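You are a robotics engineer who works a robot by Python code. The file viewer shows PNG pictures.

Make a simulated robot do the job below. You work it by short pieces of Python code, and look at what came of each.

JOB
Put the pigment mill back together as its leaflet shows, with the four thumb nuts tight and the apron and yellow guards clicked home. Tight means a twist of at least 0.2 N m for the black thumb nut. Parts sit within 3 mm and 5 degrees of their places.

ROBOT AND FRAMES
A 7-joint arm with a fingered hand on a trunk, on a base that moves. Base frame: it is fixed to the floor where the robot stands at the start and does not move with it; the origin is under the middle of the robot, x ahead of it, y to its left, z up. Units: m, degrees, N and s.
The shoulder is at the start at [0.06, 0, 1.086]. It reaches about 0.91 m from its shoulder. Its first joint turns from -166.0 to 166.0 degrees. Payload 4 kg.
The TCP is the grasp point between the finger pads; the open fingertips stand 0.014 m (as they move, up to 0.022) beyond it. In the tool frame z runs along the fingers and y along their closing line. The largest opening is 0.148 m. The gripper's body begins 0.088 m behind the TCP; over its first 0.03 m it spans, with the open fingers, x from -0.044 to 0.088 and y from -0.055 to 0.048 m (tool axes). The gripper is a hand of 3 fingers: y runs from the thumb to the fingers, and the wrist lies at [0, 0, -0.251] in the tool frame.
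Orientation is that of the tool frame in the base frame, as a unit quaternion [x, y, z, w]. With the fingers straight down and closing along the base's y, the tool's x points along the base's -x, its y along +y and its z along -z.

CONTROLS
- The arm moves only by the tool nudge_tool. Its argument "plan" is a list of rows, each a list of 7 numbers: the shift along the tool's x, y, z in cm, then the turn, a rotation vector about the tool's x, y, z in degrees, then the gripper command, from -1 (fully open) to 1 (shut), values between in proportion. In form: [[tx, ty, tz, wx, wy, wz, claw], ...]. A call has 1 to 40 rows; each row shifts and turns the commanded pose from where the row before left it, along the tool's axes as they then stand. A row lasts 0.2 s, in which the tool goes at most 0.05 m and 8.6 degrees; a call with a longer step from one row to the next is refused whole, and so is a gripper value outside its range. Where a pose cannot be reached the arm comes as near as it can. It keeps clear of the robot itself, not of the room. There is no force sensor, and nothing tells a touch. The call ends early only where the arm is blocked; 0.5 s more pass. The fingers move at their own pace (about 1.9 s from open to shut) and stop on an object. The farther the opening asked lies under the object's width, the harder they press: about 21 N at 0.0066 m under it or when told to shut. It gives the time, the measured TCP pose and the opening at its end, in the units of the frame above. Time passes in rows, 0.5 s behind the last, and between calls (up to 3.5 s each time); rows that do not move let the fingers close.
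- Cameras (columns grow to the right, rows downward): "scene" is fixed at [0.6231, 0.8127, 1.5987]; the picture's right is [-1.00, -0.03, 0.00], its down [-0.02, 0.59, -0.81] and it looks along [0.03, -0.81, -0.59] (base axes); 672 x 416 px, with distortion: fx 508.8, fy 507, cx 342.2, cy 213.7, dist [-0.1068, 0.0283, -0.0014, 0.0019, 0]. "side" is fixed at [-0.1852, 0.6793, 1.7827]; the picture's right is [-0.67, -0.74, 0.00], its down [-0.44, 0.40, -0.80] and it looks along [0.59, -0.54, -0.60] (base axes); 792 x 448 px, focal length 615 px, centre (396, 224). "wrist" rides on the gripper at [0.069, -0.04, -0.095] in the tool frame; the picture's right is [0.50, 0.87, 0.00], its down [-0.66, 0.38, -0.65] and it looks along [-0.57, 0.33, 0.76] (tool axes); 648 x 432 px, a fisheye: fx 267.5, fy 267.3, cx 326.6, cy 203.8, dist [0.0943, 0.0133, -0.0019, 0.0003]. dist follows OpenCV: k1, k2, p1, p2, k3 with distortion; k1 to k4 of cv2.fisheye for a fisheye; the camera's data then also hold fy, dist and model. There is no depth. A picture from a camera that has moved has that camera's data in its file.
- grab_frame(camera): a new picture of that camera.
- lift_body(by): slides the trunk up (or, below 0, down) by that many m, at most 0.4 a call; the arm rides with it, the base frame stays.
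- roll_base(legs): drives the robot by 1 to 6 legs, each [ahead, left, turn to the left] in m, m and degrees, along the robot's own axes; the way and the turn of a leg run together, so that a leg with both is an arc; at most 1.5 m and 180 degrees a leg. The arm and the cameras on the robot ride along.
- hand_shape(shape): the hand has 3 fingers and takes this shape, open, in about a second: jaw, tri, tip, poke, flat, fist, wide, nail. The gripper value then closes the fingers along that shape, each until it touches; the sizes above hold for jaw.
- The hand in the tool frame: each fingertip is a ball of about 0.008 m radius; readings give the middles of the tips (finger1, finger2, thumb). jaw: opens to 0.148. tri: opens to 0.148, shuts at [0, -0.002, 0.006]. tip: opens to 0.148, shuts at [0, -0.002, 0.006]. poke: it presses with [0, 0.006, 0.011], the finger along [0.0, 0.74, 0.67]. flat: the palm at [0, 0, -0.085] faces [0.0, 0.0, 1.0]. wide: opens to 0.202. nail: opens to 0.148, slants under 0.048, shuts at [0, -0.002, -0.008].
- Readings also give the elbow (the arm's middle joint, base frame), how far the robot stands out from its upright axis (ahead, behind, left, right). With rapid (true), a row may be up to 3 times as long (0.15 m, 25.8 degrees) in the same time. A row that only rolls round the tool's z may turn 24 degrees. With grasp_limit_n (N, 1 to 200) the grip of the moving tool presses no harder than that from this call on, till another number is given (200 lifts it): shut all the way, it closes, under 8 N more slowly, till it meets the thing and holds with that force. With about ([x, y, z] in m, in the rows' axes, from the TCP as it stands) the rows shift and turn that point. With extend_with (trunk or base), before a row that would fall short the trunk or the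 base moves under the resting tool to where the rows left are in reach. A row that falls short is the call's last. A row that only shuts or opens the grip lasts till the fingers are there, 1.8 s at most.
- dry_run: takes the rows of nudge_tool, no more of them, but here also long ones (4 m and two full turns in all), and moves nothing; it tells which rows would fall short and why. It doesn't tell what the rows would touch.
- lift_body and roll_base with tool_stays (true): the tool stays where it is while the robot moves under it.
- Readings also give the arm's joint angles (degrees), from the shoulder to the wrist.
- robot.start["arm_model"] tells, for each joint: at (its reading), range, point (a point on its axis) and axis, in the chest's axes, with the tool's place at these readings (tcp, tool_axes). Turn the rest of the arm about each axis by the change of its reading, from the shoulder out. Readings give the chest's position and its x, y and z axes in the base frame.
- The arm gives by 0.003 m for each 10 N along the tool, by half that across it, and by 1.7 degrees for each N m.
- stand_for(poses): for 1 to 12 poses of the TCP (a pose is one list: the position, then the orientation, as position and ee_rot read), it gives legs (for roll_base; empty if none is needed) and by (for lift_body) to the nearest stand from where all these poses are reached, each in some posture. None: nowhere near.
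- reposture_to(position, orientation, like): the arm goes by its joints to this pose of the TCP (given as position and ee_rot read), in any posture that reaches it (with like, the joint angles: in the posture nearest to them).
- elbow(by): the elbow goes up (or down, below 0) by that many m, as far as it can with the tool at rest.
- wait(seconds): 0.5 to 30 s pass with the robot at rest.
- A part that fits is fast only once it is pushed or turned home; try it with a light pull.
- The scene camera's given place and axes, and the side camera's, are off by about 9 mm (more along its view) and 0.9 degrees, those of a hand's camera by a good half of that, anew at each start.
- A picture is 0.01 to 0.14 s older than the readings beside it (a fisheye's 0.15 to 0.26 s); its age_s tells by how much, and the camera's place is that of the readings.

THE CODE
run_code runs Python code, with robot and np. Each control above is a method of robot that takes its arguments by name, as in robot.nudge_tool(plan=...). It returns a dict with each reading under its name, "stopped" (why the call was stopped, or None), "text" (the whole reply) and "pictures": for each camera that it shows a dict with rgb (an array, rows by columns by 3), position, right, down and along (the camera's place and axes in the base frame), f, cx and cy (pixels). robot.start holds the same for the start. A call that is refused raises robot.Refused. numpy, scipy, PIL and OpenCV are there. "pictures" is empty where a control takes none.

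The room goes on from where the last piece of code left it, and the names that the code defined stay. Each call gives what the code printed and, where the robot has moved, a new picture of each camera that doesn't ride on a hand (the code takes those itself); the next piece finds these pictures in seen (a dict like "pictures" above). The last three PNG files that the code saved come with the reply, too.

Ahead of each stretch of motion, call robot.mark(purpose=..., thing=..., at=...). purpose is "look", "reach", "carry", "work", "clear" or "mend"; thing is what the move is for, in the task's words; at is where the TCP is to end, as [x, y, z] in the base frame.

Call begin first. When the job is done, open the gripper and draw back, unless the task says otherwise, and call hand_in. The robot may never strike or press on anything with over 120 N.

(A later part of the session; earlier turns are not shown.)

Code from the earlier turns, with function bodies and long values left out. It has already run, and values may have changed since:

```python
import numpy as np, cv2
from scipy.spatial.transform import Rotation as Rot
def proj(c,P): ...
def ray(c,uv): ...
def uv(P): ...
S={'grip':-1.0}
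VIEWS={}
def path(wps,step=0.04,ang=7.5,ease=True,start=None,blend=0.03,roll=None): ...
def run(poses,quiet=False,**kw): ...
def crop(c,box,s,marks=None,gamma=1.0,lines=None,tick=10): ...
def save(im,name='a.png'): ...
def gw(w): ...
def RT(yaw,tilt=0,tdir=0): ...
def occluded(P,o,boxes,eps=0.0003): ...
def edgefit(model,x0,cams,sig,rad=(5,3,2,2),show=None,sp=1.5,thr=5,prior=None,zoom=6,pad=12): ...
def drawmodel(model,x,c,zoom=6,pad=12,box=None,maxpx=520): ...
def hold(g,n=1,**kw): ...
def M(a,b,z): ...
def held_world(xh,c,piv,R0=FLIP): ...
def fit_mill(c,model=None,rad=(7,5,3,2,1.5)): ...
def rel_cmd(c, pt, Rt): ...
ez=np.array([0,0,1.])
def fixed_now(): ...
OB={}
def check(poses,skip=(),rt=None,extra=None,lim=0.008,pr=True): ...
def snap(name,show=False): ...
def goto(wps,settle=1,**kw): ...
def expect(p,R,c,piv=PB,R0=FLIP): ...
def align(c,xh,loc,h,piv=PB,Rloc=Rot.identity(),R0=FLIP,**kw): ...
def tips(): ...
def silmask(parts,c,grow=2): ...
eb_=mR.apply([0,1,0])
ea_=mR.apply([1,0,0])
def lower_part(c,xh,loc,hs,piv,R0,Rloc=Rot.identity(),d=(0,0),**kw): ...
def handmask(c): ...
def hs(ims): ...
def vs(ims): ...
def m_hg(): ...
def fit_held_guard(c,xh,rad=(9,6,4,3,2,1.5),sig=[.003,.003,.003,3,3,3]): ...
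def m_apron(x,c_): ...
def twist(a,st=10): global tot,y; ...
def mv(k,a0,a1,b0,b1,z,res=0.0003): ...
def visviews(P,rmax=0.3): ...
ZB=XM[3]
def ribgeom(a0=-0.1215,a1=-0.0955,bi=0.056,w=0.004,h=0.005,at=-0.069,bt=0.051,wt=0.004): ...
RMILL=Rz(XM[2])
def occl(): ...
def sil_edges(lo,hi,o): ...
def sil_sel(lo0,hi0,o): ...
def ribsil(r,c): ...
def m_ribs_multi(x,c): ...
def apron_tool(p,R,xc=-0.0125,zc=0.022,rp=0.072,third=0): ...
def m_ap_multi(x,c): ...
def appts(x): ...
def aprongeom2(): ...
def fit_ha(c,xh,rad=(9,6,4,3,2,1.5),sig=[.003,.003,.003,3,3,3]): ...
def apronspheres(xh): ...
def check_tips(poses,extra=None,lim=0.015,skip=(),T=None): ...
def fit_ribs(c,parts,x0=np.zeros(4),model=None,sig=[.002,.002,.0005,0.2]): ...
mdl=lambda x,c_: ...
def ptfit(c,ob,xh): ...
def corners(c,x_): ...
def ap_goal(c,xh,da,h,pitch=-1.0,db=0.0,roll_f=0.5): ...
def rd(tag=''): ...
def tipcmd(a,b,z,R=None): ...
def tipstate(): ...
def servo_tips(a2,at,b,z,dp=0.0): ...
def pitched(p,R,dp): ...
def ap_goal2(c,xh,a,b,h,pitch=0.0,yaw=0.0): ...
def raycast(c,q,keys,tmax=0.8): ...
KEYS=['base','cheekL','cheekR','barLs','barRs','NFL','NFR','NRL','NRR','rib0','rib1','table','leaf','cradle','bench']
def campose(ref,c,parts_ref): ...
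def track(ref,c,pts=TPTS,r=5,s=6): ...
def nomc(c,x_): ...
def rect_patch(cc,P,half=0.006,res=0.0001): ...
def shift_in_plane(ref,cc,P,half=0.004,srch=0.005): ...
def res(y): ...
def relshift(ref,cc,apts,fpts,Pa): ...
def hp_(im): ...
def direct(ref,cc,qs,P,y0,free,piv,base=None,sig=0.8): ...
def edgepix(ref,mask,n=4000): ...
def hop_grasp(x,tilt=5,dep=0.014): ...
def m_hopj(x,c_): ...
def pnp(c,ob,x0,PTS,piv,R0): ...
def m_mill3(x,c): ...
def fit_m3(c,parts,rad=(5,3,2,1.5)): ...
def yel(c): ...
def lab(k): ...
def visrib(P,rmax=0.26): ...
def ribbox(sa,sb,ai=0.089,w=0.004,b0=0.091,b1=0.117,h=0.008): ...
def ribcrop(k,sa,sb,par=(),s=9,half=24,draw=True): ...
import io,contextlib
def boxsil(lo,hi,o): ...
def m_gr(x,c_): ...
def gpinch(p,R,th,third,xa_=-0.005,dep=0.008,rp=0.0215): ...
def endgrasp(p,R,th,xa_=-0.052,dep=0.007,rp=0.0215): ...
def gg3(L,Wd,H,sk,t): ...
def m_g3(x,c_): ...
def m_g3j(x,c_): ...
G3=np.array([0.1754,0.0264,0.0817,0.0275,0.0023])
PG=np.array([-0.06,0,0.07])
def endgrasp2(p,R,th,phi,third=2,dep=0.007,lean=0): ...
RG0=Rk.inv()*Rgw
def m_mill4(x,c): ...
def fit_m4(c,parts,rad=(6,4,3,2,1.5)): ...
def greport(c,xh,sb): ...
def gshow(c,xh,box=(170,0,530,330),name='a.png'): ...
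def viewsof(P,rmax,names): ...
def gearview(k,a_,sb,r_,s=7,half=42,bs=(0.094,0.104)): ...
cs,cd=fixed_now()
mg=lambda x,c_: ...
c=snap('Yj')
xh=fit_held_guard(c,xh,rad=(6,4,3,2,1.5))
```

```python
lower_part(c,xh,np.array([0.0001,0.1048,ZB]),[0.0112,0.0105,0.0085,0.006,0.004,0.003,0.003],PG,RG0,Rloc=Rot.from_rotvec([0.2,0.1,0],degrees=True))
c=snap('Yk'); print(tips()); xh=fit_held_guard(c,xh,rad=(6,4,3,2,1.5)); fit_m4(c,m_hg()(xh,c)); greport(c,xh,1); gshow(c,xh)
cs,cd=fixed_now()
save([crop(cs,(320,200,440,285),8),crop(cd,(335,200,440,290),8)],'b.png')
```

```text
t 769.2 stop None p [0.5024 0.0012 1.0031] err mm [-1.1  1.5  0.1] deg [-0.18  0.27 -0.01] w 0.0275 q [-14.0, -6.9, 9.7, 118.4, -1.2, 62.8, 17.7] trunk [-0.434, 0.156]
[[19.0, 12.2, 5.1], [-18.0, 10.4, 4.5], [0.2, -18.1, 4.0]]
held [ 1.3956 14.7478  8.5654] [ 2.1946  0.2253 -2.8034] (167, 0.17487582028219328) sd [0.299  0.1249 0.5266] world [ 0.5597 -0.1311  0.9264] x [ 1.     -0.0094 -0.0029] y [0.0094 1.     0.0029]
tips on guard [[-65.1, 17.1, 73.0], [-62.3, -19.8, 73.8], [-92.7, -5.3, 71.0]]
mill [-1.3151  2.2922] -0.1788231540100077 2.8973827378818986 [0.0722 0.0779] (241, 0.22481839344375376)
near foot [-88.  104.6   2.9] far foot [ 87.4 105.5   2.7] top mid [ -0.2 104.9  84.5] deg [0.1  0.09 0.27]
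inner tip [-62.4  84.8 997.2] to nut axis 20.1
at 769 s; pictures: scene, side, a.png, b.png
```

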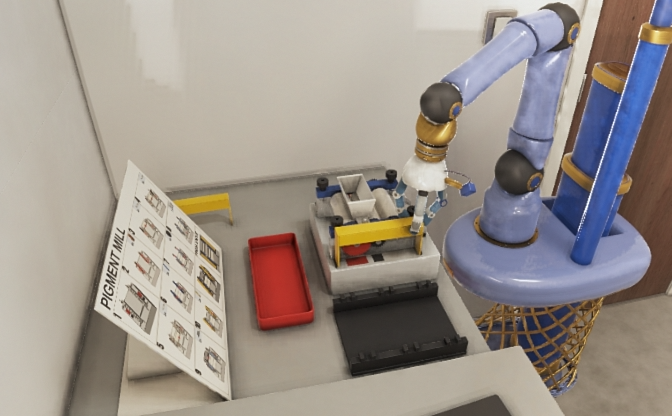

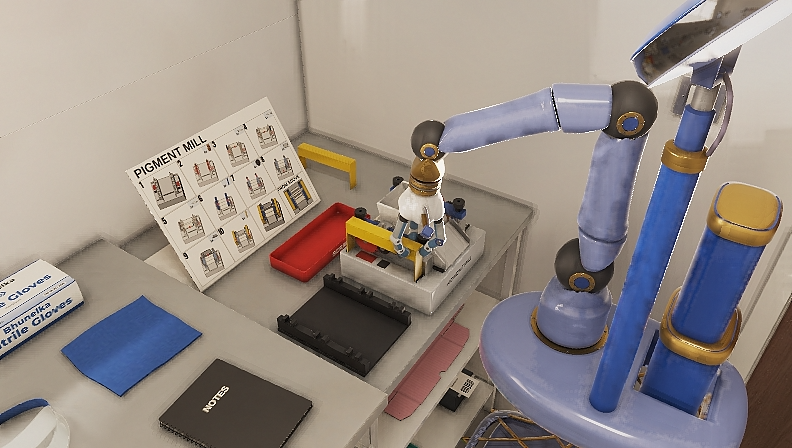

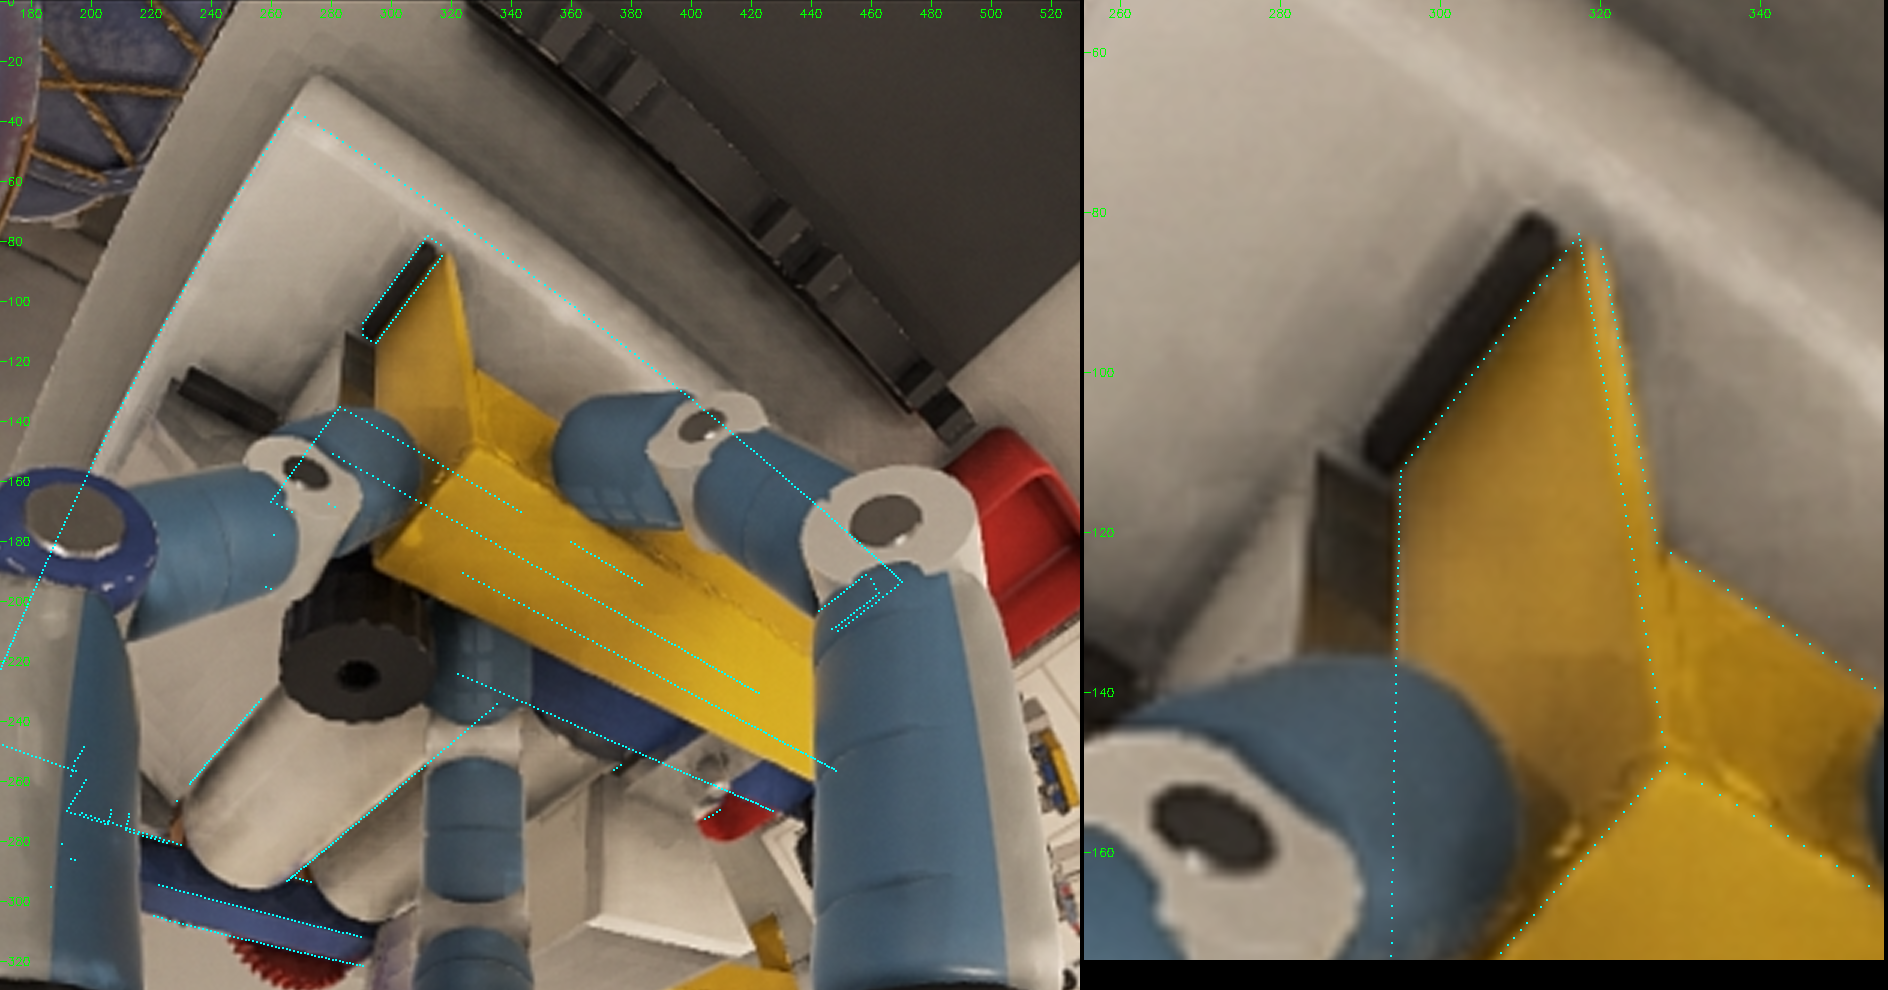

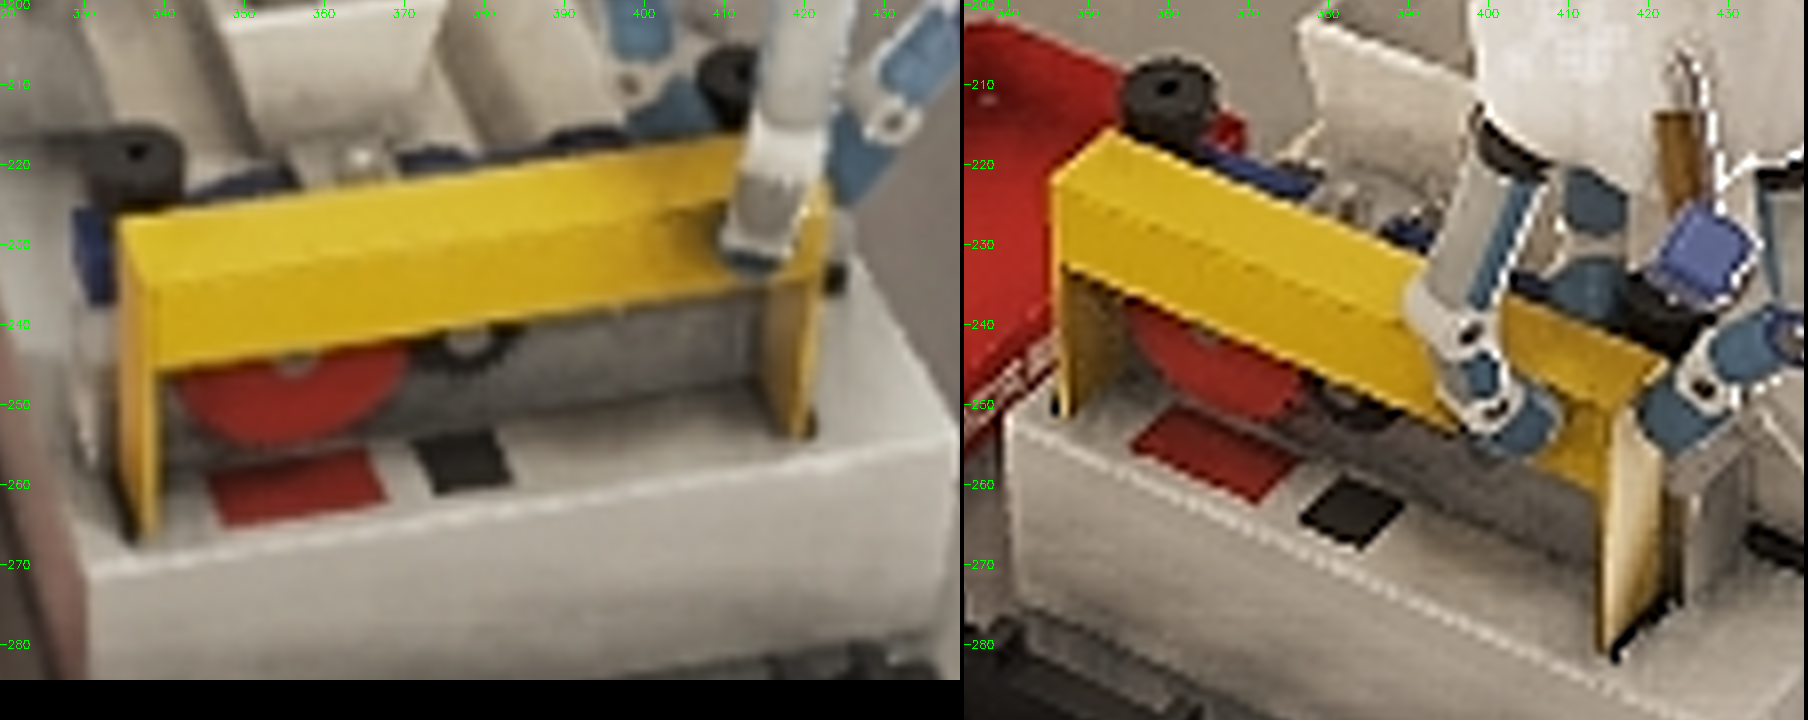

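```python
cp=S['cp']-ez*0.001-eb_*0.0002
gR=gw(2*(0.029-0.008))
run([(cp,S['cR'],1.0)]*2,quiet=True); c1=snap('Yl'); xh=fit_held_guard(c1,xh,rad=(4,3,2,1.5)); fit_m4(c1,m_hg()(xh,c1)); greport(c1,xh,1)
robot.mark(purpose='clear',thing='yellow guard',at=[float(x) for x in cp+ez*0.025])
hold(gR,2,grasp_limit_n=200)
c=snap('Ym'); print(tips()); xh2=fit_held_guard(c,xh,rad=(6,4,3,2,1.5)); fit_m4(c,m_hg()(xh2,c)); greport(c,xh2,1); gshow(c,xh2)
```

```text
held [ 1.5443 14.8101  8.4248] [ 2.1127 -0.0848 -3.028 ] (167, 0.17881940188822742) sd [0.2688 0.1201 0.4838] world [ 0.5598 -0.1322  0.9259] x [ 1.     -0.0069 -0.0013] y [ 0.0068  1.     -0.0034]
tips on guard [[-65.0, 17.0, 72.9], [-62.4, -20.0, 73.6], [-92.8, -5.4, 70.9]]
mill [-1.0593  0.7213] -0.04563145315303185 2.4386181070598094 [0.0052 0.2112] (234, 0.2519913221499441)
near foot [-87.9 105.2   2.7] far foot [ 87.5 106.    3.1] top mid [ -0.4 105.9  84.6] deg [-0.2  -0.14  0.28]
inner tip [-62.6  85.6 996.9] to nut axis 20.3
t 771.4 stop None p [0.5035 0.0009 1.0027] err mm [-0.   1.4  0.7] deg [-0.18  0.27 -0.01] w 0.0428 q [-14.0, -6.9, 9.6, 118.6, -1.2, 62.6, 17.6] trunk [-0.434, 0.156]
[[25.8, 15.5, 5.8], [-25.0, 14.8, 5.7], [-0.5, -28.1, 5.3]]
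held [ 1.4601 14.8358  9.5195] [ 2.1272 -0.067  -3.2723] (213, 0.1839107470358209) sd [0.179  0.0915 0.3321] world [ 0.5601 -0.132   0.9249] x [ 1.     -0.0026 -0.0007] y [ 0.0026  1.     -0.0032]
tips on guard [[-62.6, 24.2, 73.6], [-57.3, -26.3, 74.0], [-102.6, -7.0, 69.6]]
mill [-1.0085  0.7447] -0.061088706809502624 2.6355328055723644 [0.0593 0.2026] (240, 0.2577225448041524)
near foot [-87.6 104.9   1.4] far foot [ 87.8 106.5   1.9] top mid [ -0.2 106.1  83.3] deg [-0.25 -0.16  0.54]
inner tip [-57.2  79.2 996.1] to nut axis 23.1
at 771 s; pictures: scene, side, a.png
```

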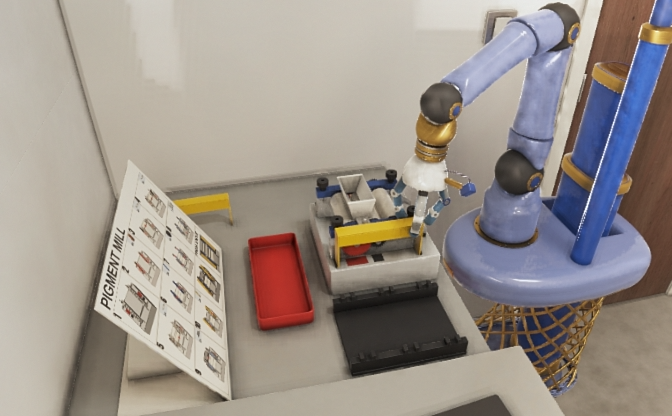

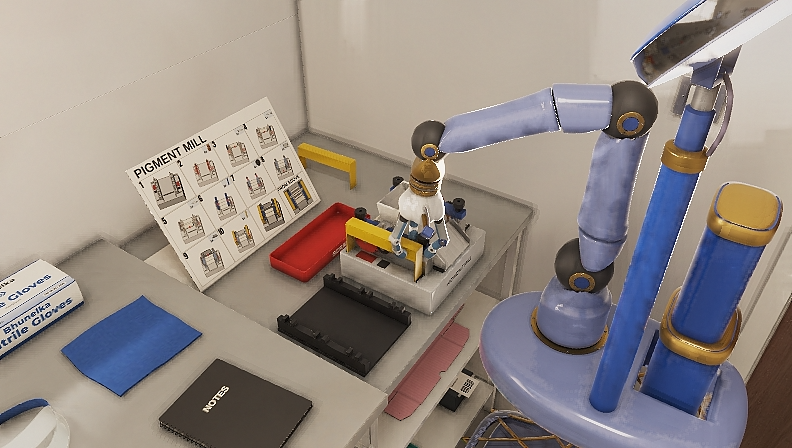

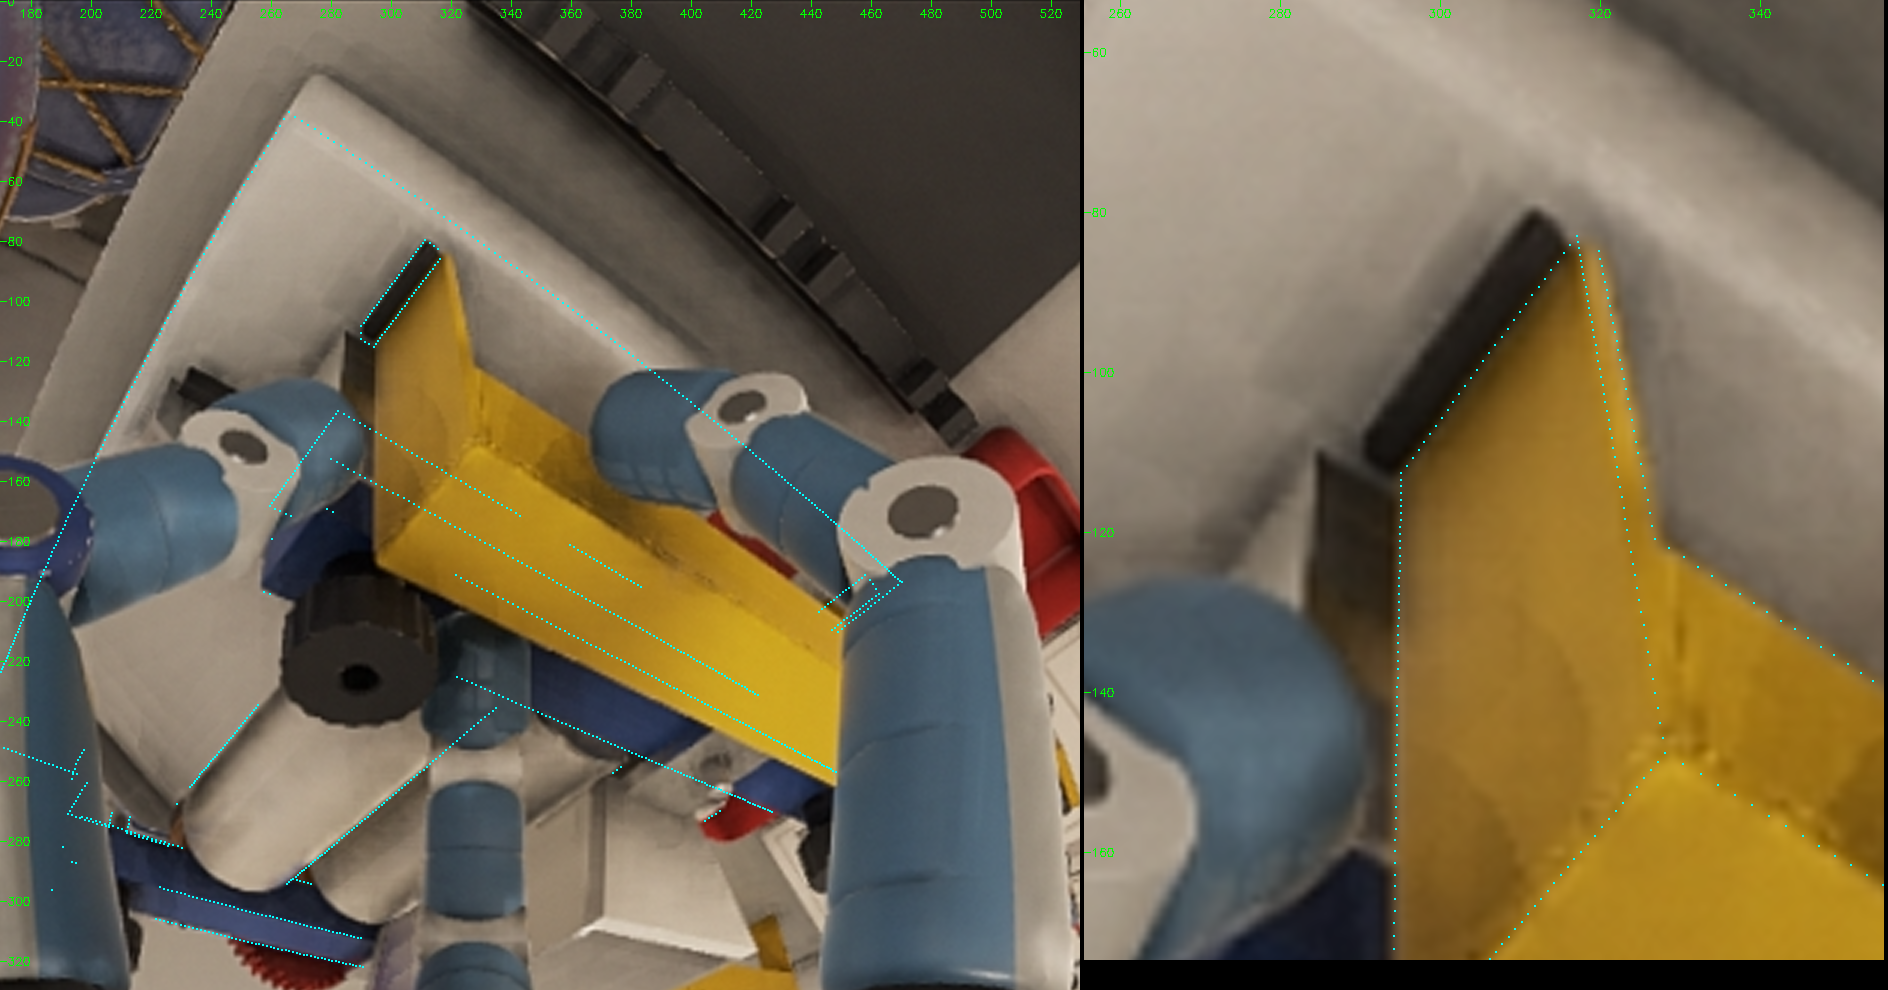

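```python
def seat_ob(nm,sb):
    L,Wd,H,sk=G3[:4]; p=M(0,sb*0.105,ZB)
    OB[nm]=(p,RMILL,np.array([-L/2,-Wd/2,H-sk]),np.array([L/2,Wd/2,H+0.001])); OB[nm+'_a']=(p,RMILL,np.array([-L/2,-Wd/2,0]),np.array([-L/2+0.002,Wd/2,H])); OB[nm+'_b']=(p,RMILL,np.array([L/2-0.002,-Wd/2,0]),np.array([L/2,Wd/2,H]))
seat_ob('gL',1)
mp,mR=c['mill']; Rpr=RT(277,0,0); ppr=mp+mR.apply([0,0.1055,ZB+G3[2]+0.0015+0.0135])
pc,Rc=rel_cmd(c,ppr,Rpr); cp,cR=S['cp'].copy(),S['cR']
ps=[(cp+ez*0.006+ea_*0.001,cR,gR),(cp+ez*0.018+ea_*0.002,cR,gR),(cp+ez*0.028+ea_*0.005,cR,1.0)]
ps+=[(p,R,1.0) for p,R,g in path([(pc+ez*0.016-ea_*0.01,Rc,1.0),(pc+ez*0.014,Rc,1.0)],start=ps[-1],step=0.012,blend=0.01)]
check(ps,rt=0.029,lim=0.008); check(ps[3:]+[(pc+ez*0.004,Rc,1)],rt=0.008,lim=0.01)
robot.mark(purpose='reach',thing='yellow guard',at=[float(x) for x in pc])
run(ps+[ps[-1]]); print(tips())
if S['r']['width']<0.01:
    goto([(pc+ez*0.005,Rc,1.0)],step=0.006,settle=2); cpre=snap('Yn'); save(crop(cpre,(100,0,560,330),3),'a.png')
```

```text
clearance mm {'barLs': (8.0, 0), 'NFL': (1.1, 0), 'gL': (1.4, 0), 'gL_a': (6.4, 1)}
clearance mm {'NFL': (9.5, 0), 'gL': (5.7, 7)}
t 774.1 stop None p [0.5751 0.0235 1.0318] err mm [-0.7  1.2 -1.4] deg [ 0.07  0.21 -0.02] w 0.0 q [-12.0, 8.1, 7.6, 96.1, -1.0, 75.8, 13.0] trunk [-0.434, 0.156]
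[[5.6, 3.4, 5.8], [-6.8, 2.4, 7.2], [-0.9, -6.4, 6.0]]
t 775.2 stop None p [0.5746 0.0239 1.0241] err mm [-1.2  1.6 -0.1] deg [ 0.07  0.21 -0.02] w 0.0 q [-12.1, 8.4, 7.6, 97.4, -1.1, 74.3, 13.1] trunk [-0.434, 0.156]
at 775 s; pictures: scene, side, a.png
```

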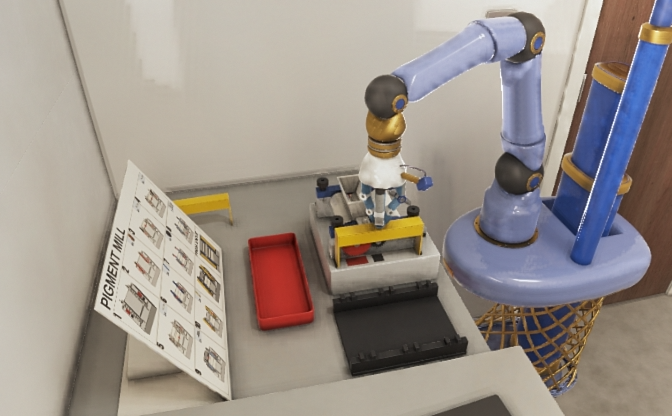

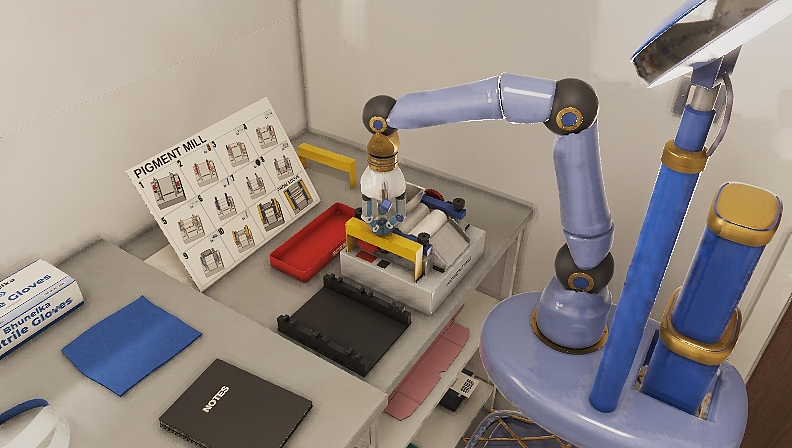

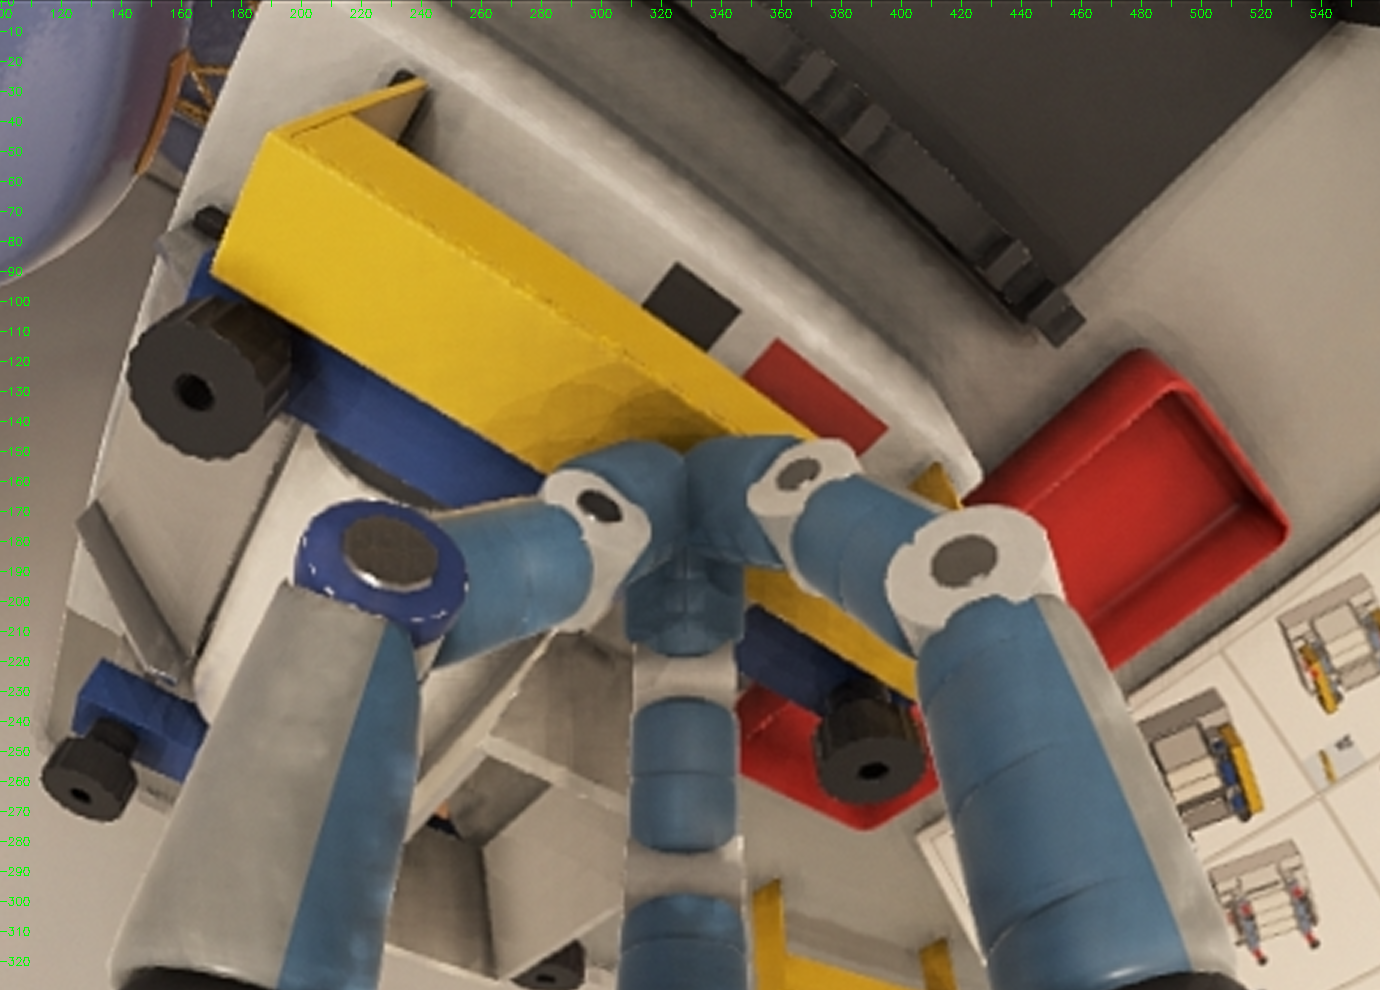

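```python
def gfit(c,sb,x0=None):
    p0_,R0_=(M(0,sb*0.105,ZB+0.003)+eb_*0.001,RMILL) if x0 is None else x0
    x_=expect(p0_,R0_,c,PG,RG0); c.pop('hm',None); x_,sd=edgefit(m_hg(),x_,[c],[.003,.003,.003,1,1,1],rad=(6,4,3,2,1.5),sp=2); q_=edgefit.q
    fit_m4(c,m_hg()(x_,c)); greport(c,x_,sb); p,R=held_world(x_,c,PG,RG0); T=c['P']+c['Rt'].apply(np.array(c['tips']))
    print('q',q_,'tips on guard',np.round(R.inv().apply(T-p)*1000,1).tolist()); return x_,R.inv().apply(T-p)
x_,T=gfit(cpre,1)
gap=T[:,2].mean()-G3[2]-0.0075; lat=T[:,1].mean(); print('gap',gap,'lat',lat)
if abs(lat)<0.004 and 0.001<gap<0.009:
    base=S['cp']-ez*gap-eb_*lat; R_=S['cR']
    robot.mark(purpose='work',thing='yellow guard',at=[float(x) for x in base-ez*0.001])
    for k,dd in (('Yo',0.005),('Yp',0.012)):
        goto([(base-ez*dd,R_,1.0)],step=0.004,settle=2,quiet=True); print(k,'defl',np.round(uv(S['p']-S['cp'])*1000,1),'z',S['p'][2]); snap(k)
        if S['r']['stopped']: break
    goto([(base+ez*0.005,R_,1.0)],step=0.008,settle=2); cpost=snap('Yq')
    for k in ('Yo','Yp','Yq'): gfit(VIEWS[k],1)
    save(hs([crop(VIEWS[k],(130,0,280,160),4) for k in ('Yn','Yo','Yq')]),'a.png')
```

```text
mill [ 0.1438 -2.5287] 0.1766275774721635 -1.145753923833438 [-0.2073  0.2207] (175, 0.16373371572274967)
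near foot [-87.  108.6   4.9] far foot [ 88.4 109.4   6.1] top mid [  0.2 108.4  87.2] deg [ 0.37 -0.37  0.27]
inner tip [   2.3  104.  1019.6] to nut axis 87.3
q (192, 0.12147949463914265) tips on guard [[1.5, 5.8, 93.6], [2.2, -4.4, 93.6], [-7.4, -0.5, 93.4]]
gap 0.0042930860523561695 lat 0.0003018046708026828
Yo defl [0.7 1.1 1.7] z 1.0166
Yp defl [0.9 1.  8.3] z 1.0162
t 778.9 stop None p [0.5762 0.0236 1.0237] err mm [ 0.3  1.6 -1.2] deg [-0.02  0.28  0.08] w 0.0 q [-12.0, 8.4, 7.6, 97.2, -1.1, 74.4, 13.0] trunk [-0.434, 0.156]
mill [0.6225 1.6888] 0.04603917646948785 0.24837540998830931 [-0.0939  0.0546] (175, 0.11980870738023922)
near foot [-87.6 104.    2.3] far foot [ 87.8 105.2   2.9] top mid [ -0.1 104.2  84.3] deg [ 0.29 -0.19  0.38]
inner tip [   2.3   99.6 1011.6] to nut axis 85.9
q (188, 0.10526809381274803) tips on guard [[1.7, 5.6, 88.5], [2.4, -4.6, 88.5], [-7.2, -0.8, 88.3]]
mill [1.5353 1.5235] -0.07039902931355013 1.9697813550483092 [ 0.2018 -0.1778] (192, 0.1266907690138702)
near foot [-88.2 103.6   0.3] far foot [ 87.2 105.1  -0.1] top mid [ -0.3 104.4  81.8] deg [0.01 0.13 0.5 ]
inner tip [   2.4   99.7 1008.7] to nut axis 86.0
q (189, 0.11907032768948254) tips on guard [[2.0, 5.5, 88.1], [2.6, -4.7, 88.1], [-6.9, -0.8, 87.8]]
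mill [0.894  1.5173] 0.028871205950182555 1.8926425575227868 [ 0.1158 -0.077 ] (171, 0.14679084103120243)
near foot [-88.1 103.7   0.9] far foot [ 87.3 105.    0.6] top mid [ -0.3 104.4  82.4] deg [-0.02  0.09  0.42]
inner tip [   2.3   99.9 1016.7] to nut axis 86.0
q (197, 0.09993977166732013) tips on guard [[1.8, 5.7, 95.5], [2.5, -4.5, 95.5], [-7.0, -0.6, 95.3]]
at 779 s; pictures: scene, side, a.png
```

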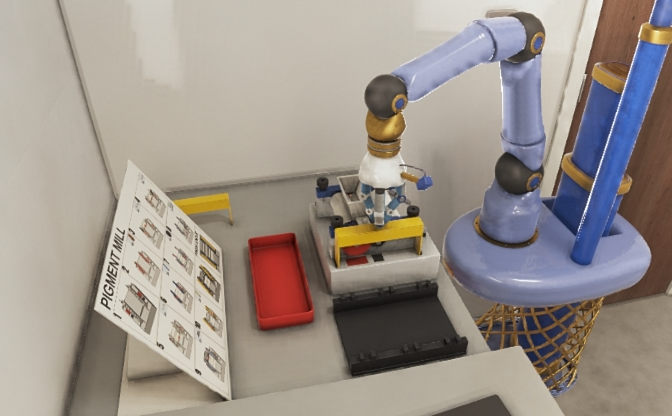

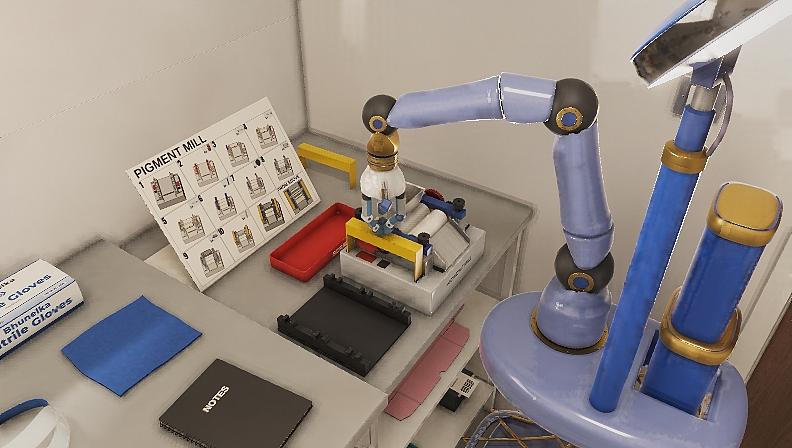

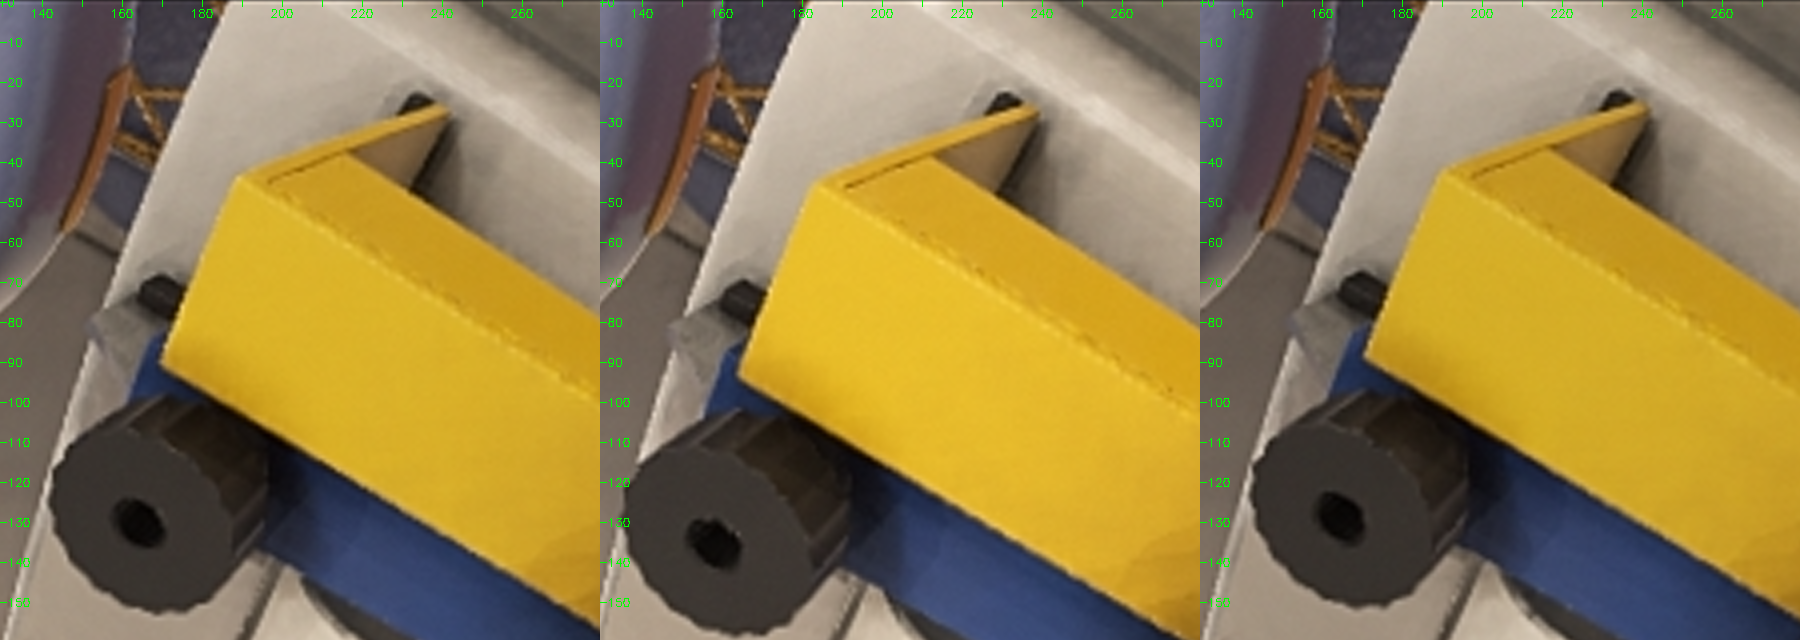

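```python
def drop(ref,ks,sb,xg_):
    ref.pop('hm',None); hm=cv2.erode(handmask(ref).astype(np.uint8),np.ones((15,15)))
    parts=m_hg()(xg_,ref); gm=silmask(parts,ref,1).astype(np.uint8); yy,xx=np.mgrid[:432,:648]; circ=(np.hypot(xx-326,yy-204)<300)&(yy>8)
    qf=edgepix(ref,hm*(1-cv2.dilate(gm,np.ones((11,11))))*circ); KK=KEYS+['seatR0','seatR1','seatR2','hopS3','hopS2','hopS1']
    Pf,ok=raycast(ref,qf,KK); near=ok&(np.linalg.norm(Pf-ref['position'],axis=1)<0.27); qf,Pf=qf[near],Pf[near]
    E,Bx,p,R=parts[0]; o=R.inv().apply(ref['position']-p); qa=[];da=[]
    for e0,e1 in E:
        Pl=np.linspace(e0,e1,120); Pl=Pl[~occluded(Pl,o,Bx)]
        if not len(Pl): continue
        Pw=p+R.apply(Pl)
        for q,P in zip(proj(ref,Pw),Pw):
            for dx in range(-2,3):
                for dy in range(-2,3):
                    x_,y_=int(round(q[0]+dx)),int(round(q[1]+dy))
                    if 4<=y_<428 and 0<=x_<648 and hm[y_,x_]: qa.append((x_,y_)); da.append(np.linalg.norm(P-ref['position']))
    qa,j=np.unique(np.array(qa),axis=0,return_index=True); qa=qa.astype(float); D=np.array([np.ravel(ray(ref,x)) for x in qa]); D/=np.linalg.norm(D,axis=1)[:,None]; Pa=ref['position']+D*np.array(da)[j][:,None]
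    for k in ks:
        cc=VIEWS[k]; best=None
        for z0 in (-2,0,2):
            y,_=direct(ref,cc,qf,Pf,np.array([0,0,z0,0,0,0.]),list(range(6)),p,sig=2.5); y,e=direct(ref,cc,qf,Pf,y,list(range(6)),p)
            if best is None or e<best[1]: best=(y,e)
        y,e=best; ya,_=direct(ref,cc,qa,Pa,np.zeros(6),[2],p,base=(y,p),sig=1.5); yz,ez_=direct(ref,cc,qa,Pa,ya,[2],p,base=(y,p)); y6,e6=direct(ref,cc,qa,Pa,yz,list(range(6)),p,base=(y,p))
        print(k,'fixed',np.round(y[:3],1),round(e,3),'| z only',round(yz[2],2),round(ez_,3),'| 6dof',np.round(RMILL.inv().apply(y6[:3]),2),np.round(np.degrees(RMILL.inv().apply(y6[3:]*0.01)),2),round(e6,3))
drop(cpre,('Yo','Yp','Yq'),1,x_)
```

```text
Yo fixed [ 0.3  0.2 -0.1] 0.159 | z only -0.76 0.056 | 6dof [-0.25 -0.26 -1.19] [-0.06  0.16 -0.02] 0.05
Yp fixed [ 0.9 -0.  -0.4] 0.163 | z only -0.68 0.055 | 6dof [-0.19 -0.21 -1.18] [0.04 0.04 0.01] 0.051
Yq fixed [ 0.2 -0.1  0. ] 0.069 | z only -0.65 0.048 | 6dof [-0.14 -0.39 -0.85] [-0.26  0.16 -0.04] 0.045
at 779 s; pictures: none, as the robot has not moved
```

```python
cY=VIEWS['Ym']; pT=cY['cp']+ea_*0.005+ez*0.0015-eb_*0.0005; RT_=cY['cR']; gT=gw(2*(0.034-0.008))
ps=path([(S['cp']+ez*0.006-ea_*0.02,S['cR'],gT),(pT+ez*0.027,RT_,gT),(pT,RT_,gT)],step=0.015,blend=0.012); ps=[(p,R,gT) for p,R,g in ps]
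m=check(ps,lim=0.008)
if m>0:
    robot.mark(purpose='reach',thing='yellow guard',at=[float(x) for x in pT])
    run(ps+[ps[-1]]); c0=snap('Yr'); x0_,T=gfit(c0,1)
    hold(1.0,3,grasp_limit_n=1); print(tips())
    hold(1.0,2); print(tips()); c1=snap('Ys'); x1_,T=gfit(c1,1)
    save(hs([crop(VIEWS[k],(200,40,460,290),3.6) for k in ('Yr','Ys')]),'a.png')
```

```text
clearance mm {'barLs': (3.8, 7), 'NFL': (6.1, 3), 'hopS3': (4.9, 0), 'gL': (5.5, 7), 'gL_a': (7.5, 7)}
t 780.9 stop None p [0.5079 0.0027 1.004 ] err mm [-0.6  2.4  0.5] deg [-0.35  0.24  0.14] w 0.0505 q [-13.7, -6.2, 9.6, 117.5, -1.5, 63.1, 17.4] trunk [-0.434, 0.156]
mill [-0.2294  1.5708] 0.007046071901476214 2.314829101111697 [0.0132 0.1246] (250, 0.23117010698683968)
near foot [-87.6 104.3   0.3] far foot [ 87.8 106.1   1.6] top mid [ -0.5 105.7  82.7] deg [-0.32 -0.45  0.6 ]
inner tip [-49.6  73.7 998.2] to nut axis 30.4
q (248, 0.13057309505673187) tips on guard [[-56.4, 27.5, 76.7], [-49.5, -31.4, 76.9], [-103.0, -7.4, 72.3]]
t 782.3 stop None p [0.5077 0.003  1.0039] err mm [-0.8  2.7  0.4] deg [-0.38  0.4   0.14] w 0.0295 q [-13.7, -6.2, 9.6, 117.5, -1.4, 63.1, 17.4] trunk [-0.434, 0.156]
[[20.6, 11.4, 6.8], [-20.1, 10.8, 6.3], [0.1, -23.9, 6.1]]
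t 782.8 stop None p [0.5077 0.003  1.0039] err mm [-0.8  2.7  0.4] deg [-0.38  0.4   0.14] w 0.0295 q [-13.7, -6.2, 9.6, 117.5, -1.4, 63.1, 17.4] trunk [-0.434, 0.156]
[[20.6, 11.4, 6.8], [-20.1, 10.8, 6.3], [0.1, -23.9, 6.1]]
mill [-0.6551  2.2942] -0.08512637552614988 3.0495256892131484 [0.081  0.0357] (248, 0.2314944354919057)
near foot [-87.6 103.3   0.1] far foot [ 87.8 105.3   0.4] top mid [ -0.1 105.1  82. ] deg [-0.54 -0.12  0.68]
inner tip [-56.8  82.3 996.6] to nut axis 24.4
q (168, 0.16547764892737082) tips on guard [[-61.1, 18.5, 75.1], [-57.0, -22.0, 75.7], [-93.6, -6.0, 72.3]]
at 783 s; pictures: scene, side, a.png
```

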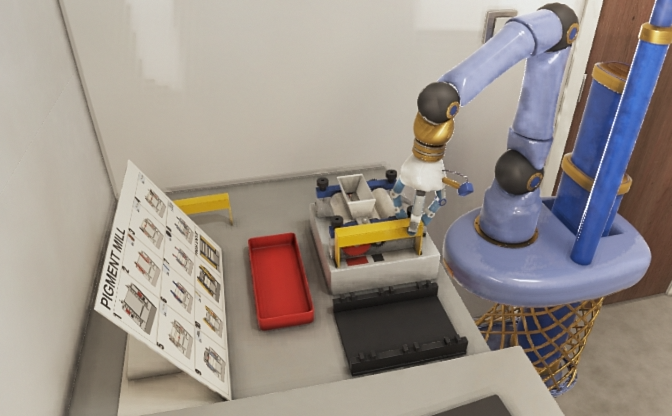

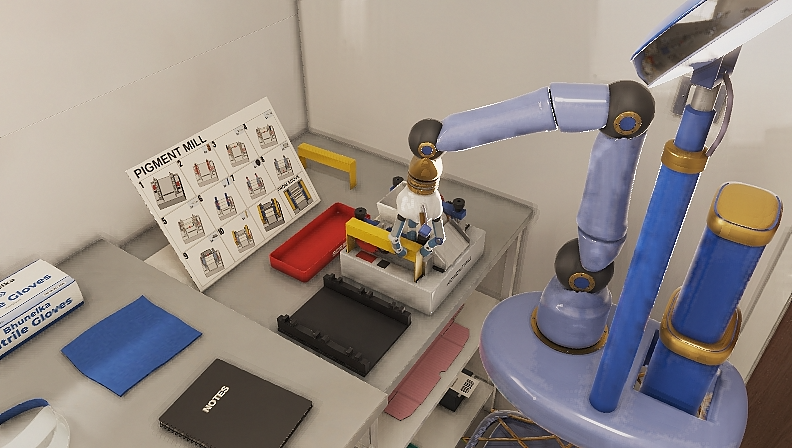

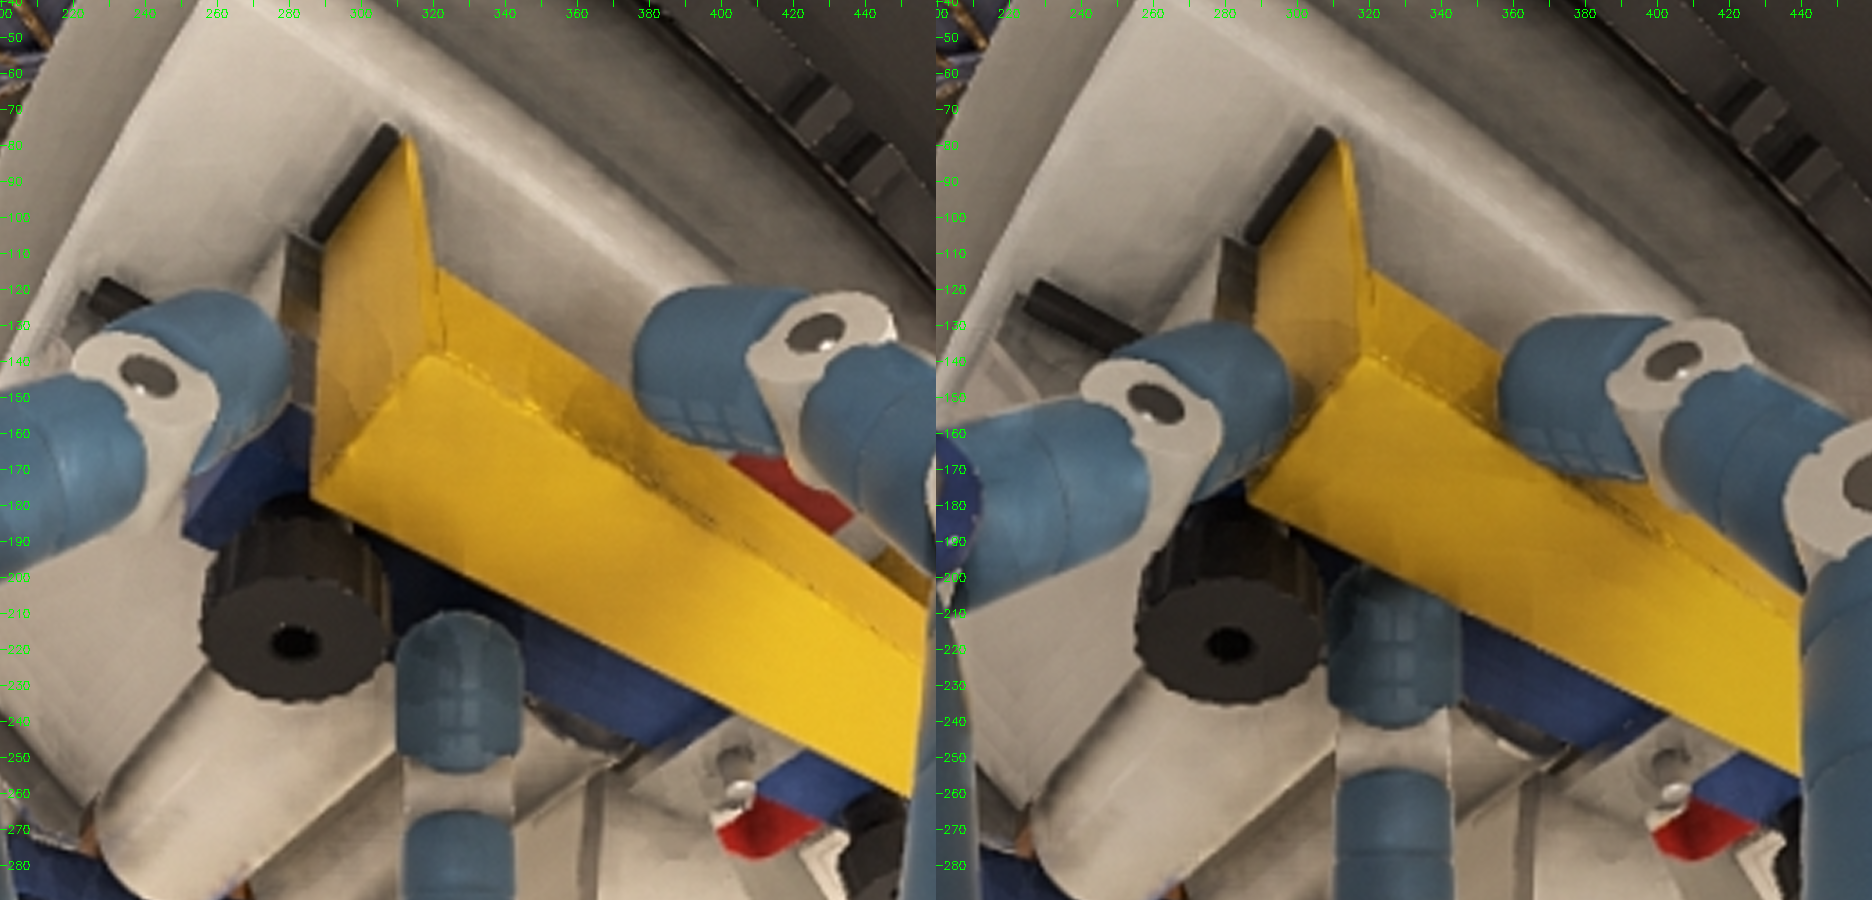

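```python
cp=S['cp'].copy(); robot.mark(purpose='work',thing='yellow guard',at=[float(x) for x in cp+ez*0.004])
run([(cp+ez*h,S['cR'],1.0) for h in (0.0013,0.0027,0.004,0.004)]); print(tips())
c2=snap('Yt'); x2_,T=gfit(c2,1)
drop(c1,('Yt',),1,x1_)
save(hs([crop(VIEWS[k],(200,40,460,290),3.6) for k in ('Ys','Yt')]),'a.png')
```

```text
t 784.0 stop None p [0.5078 0.0013 1.0066] err mm [-0.7  1.  -0.9] deg [-0.45  0.3   0.13] w 0.029 q [-13.7, -6.4, 9.6, 117.2, -1.4, 63.7, 17.4] trunk [-0.434, 0.156]
[[20.6, 11.4, 6.8], [-20.1, 10.8, 6.3], [0.1, -23.9, 6.1]]
mill [-0.7229  1.8317] -0.11639019461508548 2.695284948199632 [0.0389 0.0518] (247, 0.20578387744481966)
near foot [-87.5 103.2  -0.1] far foot [ 87.9 105.    0.3] top mid [  0.  104.8  81.8] deg [-0.46 -0.11  0.57]
inner tip [-57.3  82.1 999.7] to nut axis 23.8
q (157, 0.16209696261524464) tips on guard [[-61.8, 18.4, 78.3], [-57.6, -22.1, 79.0], [-94.3, -6.1, 75.5]]
Yt fixed [ 0.1 -0.5 -0.5] 0.088 | z only 0.2 0.049 | 6dof [-0.13  0.29  0.55] [ 0.08 -0.03 -0.04] 0.048
at 784 s; pictures: scene, side, a.png
```

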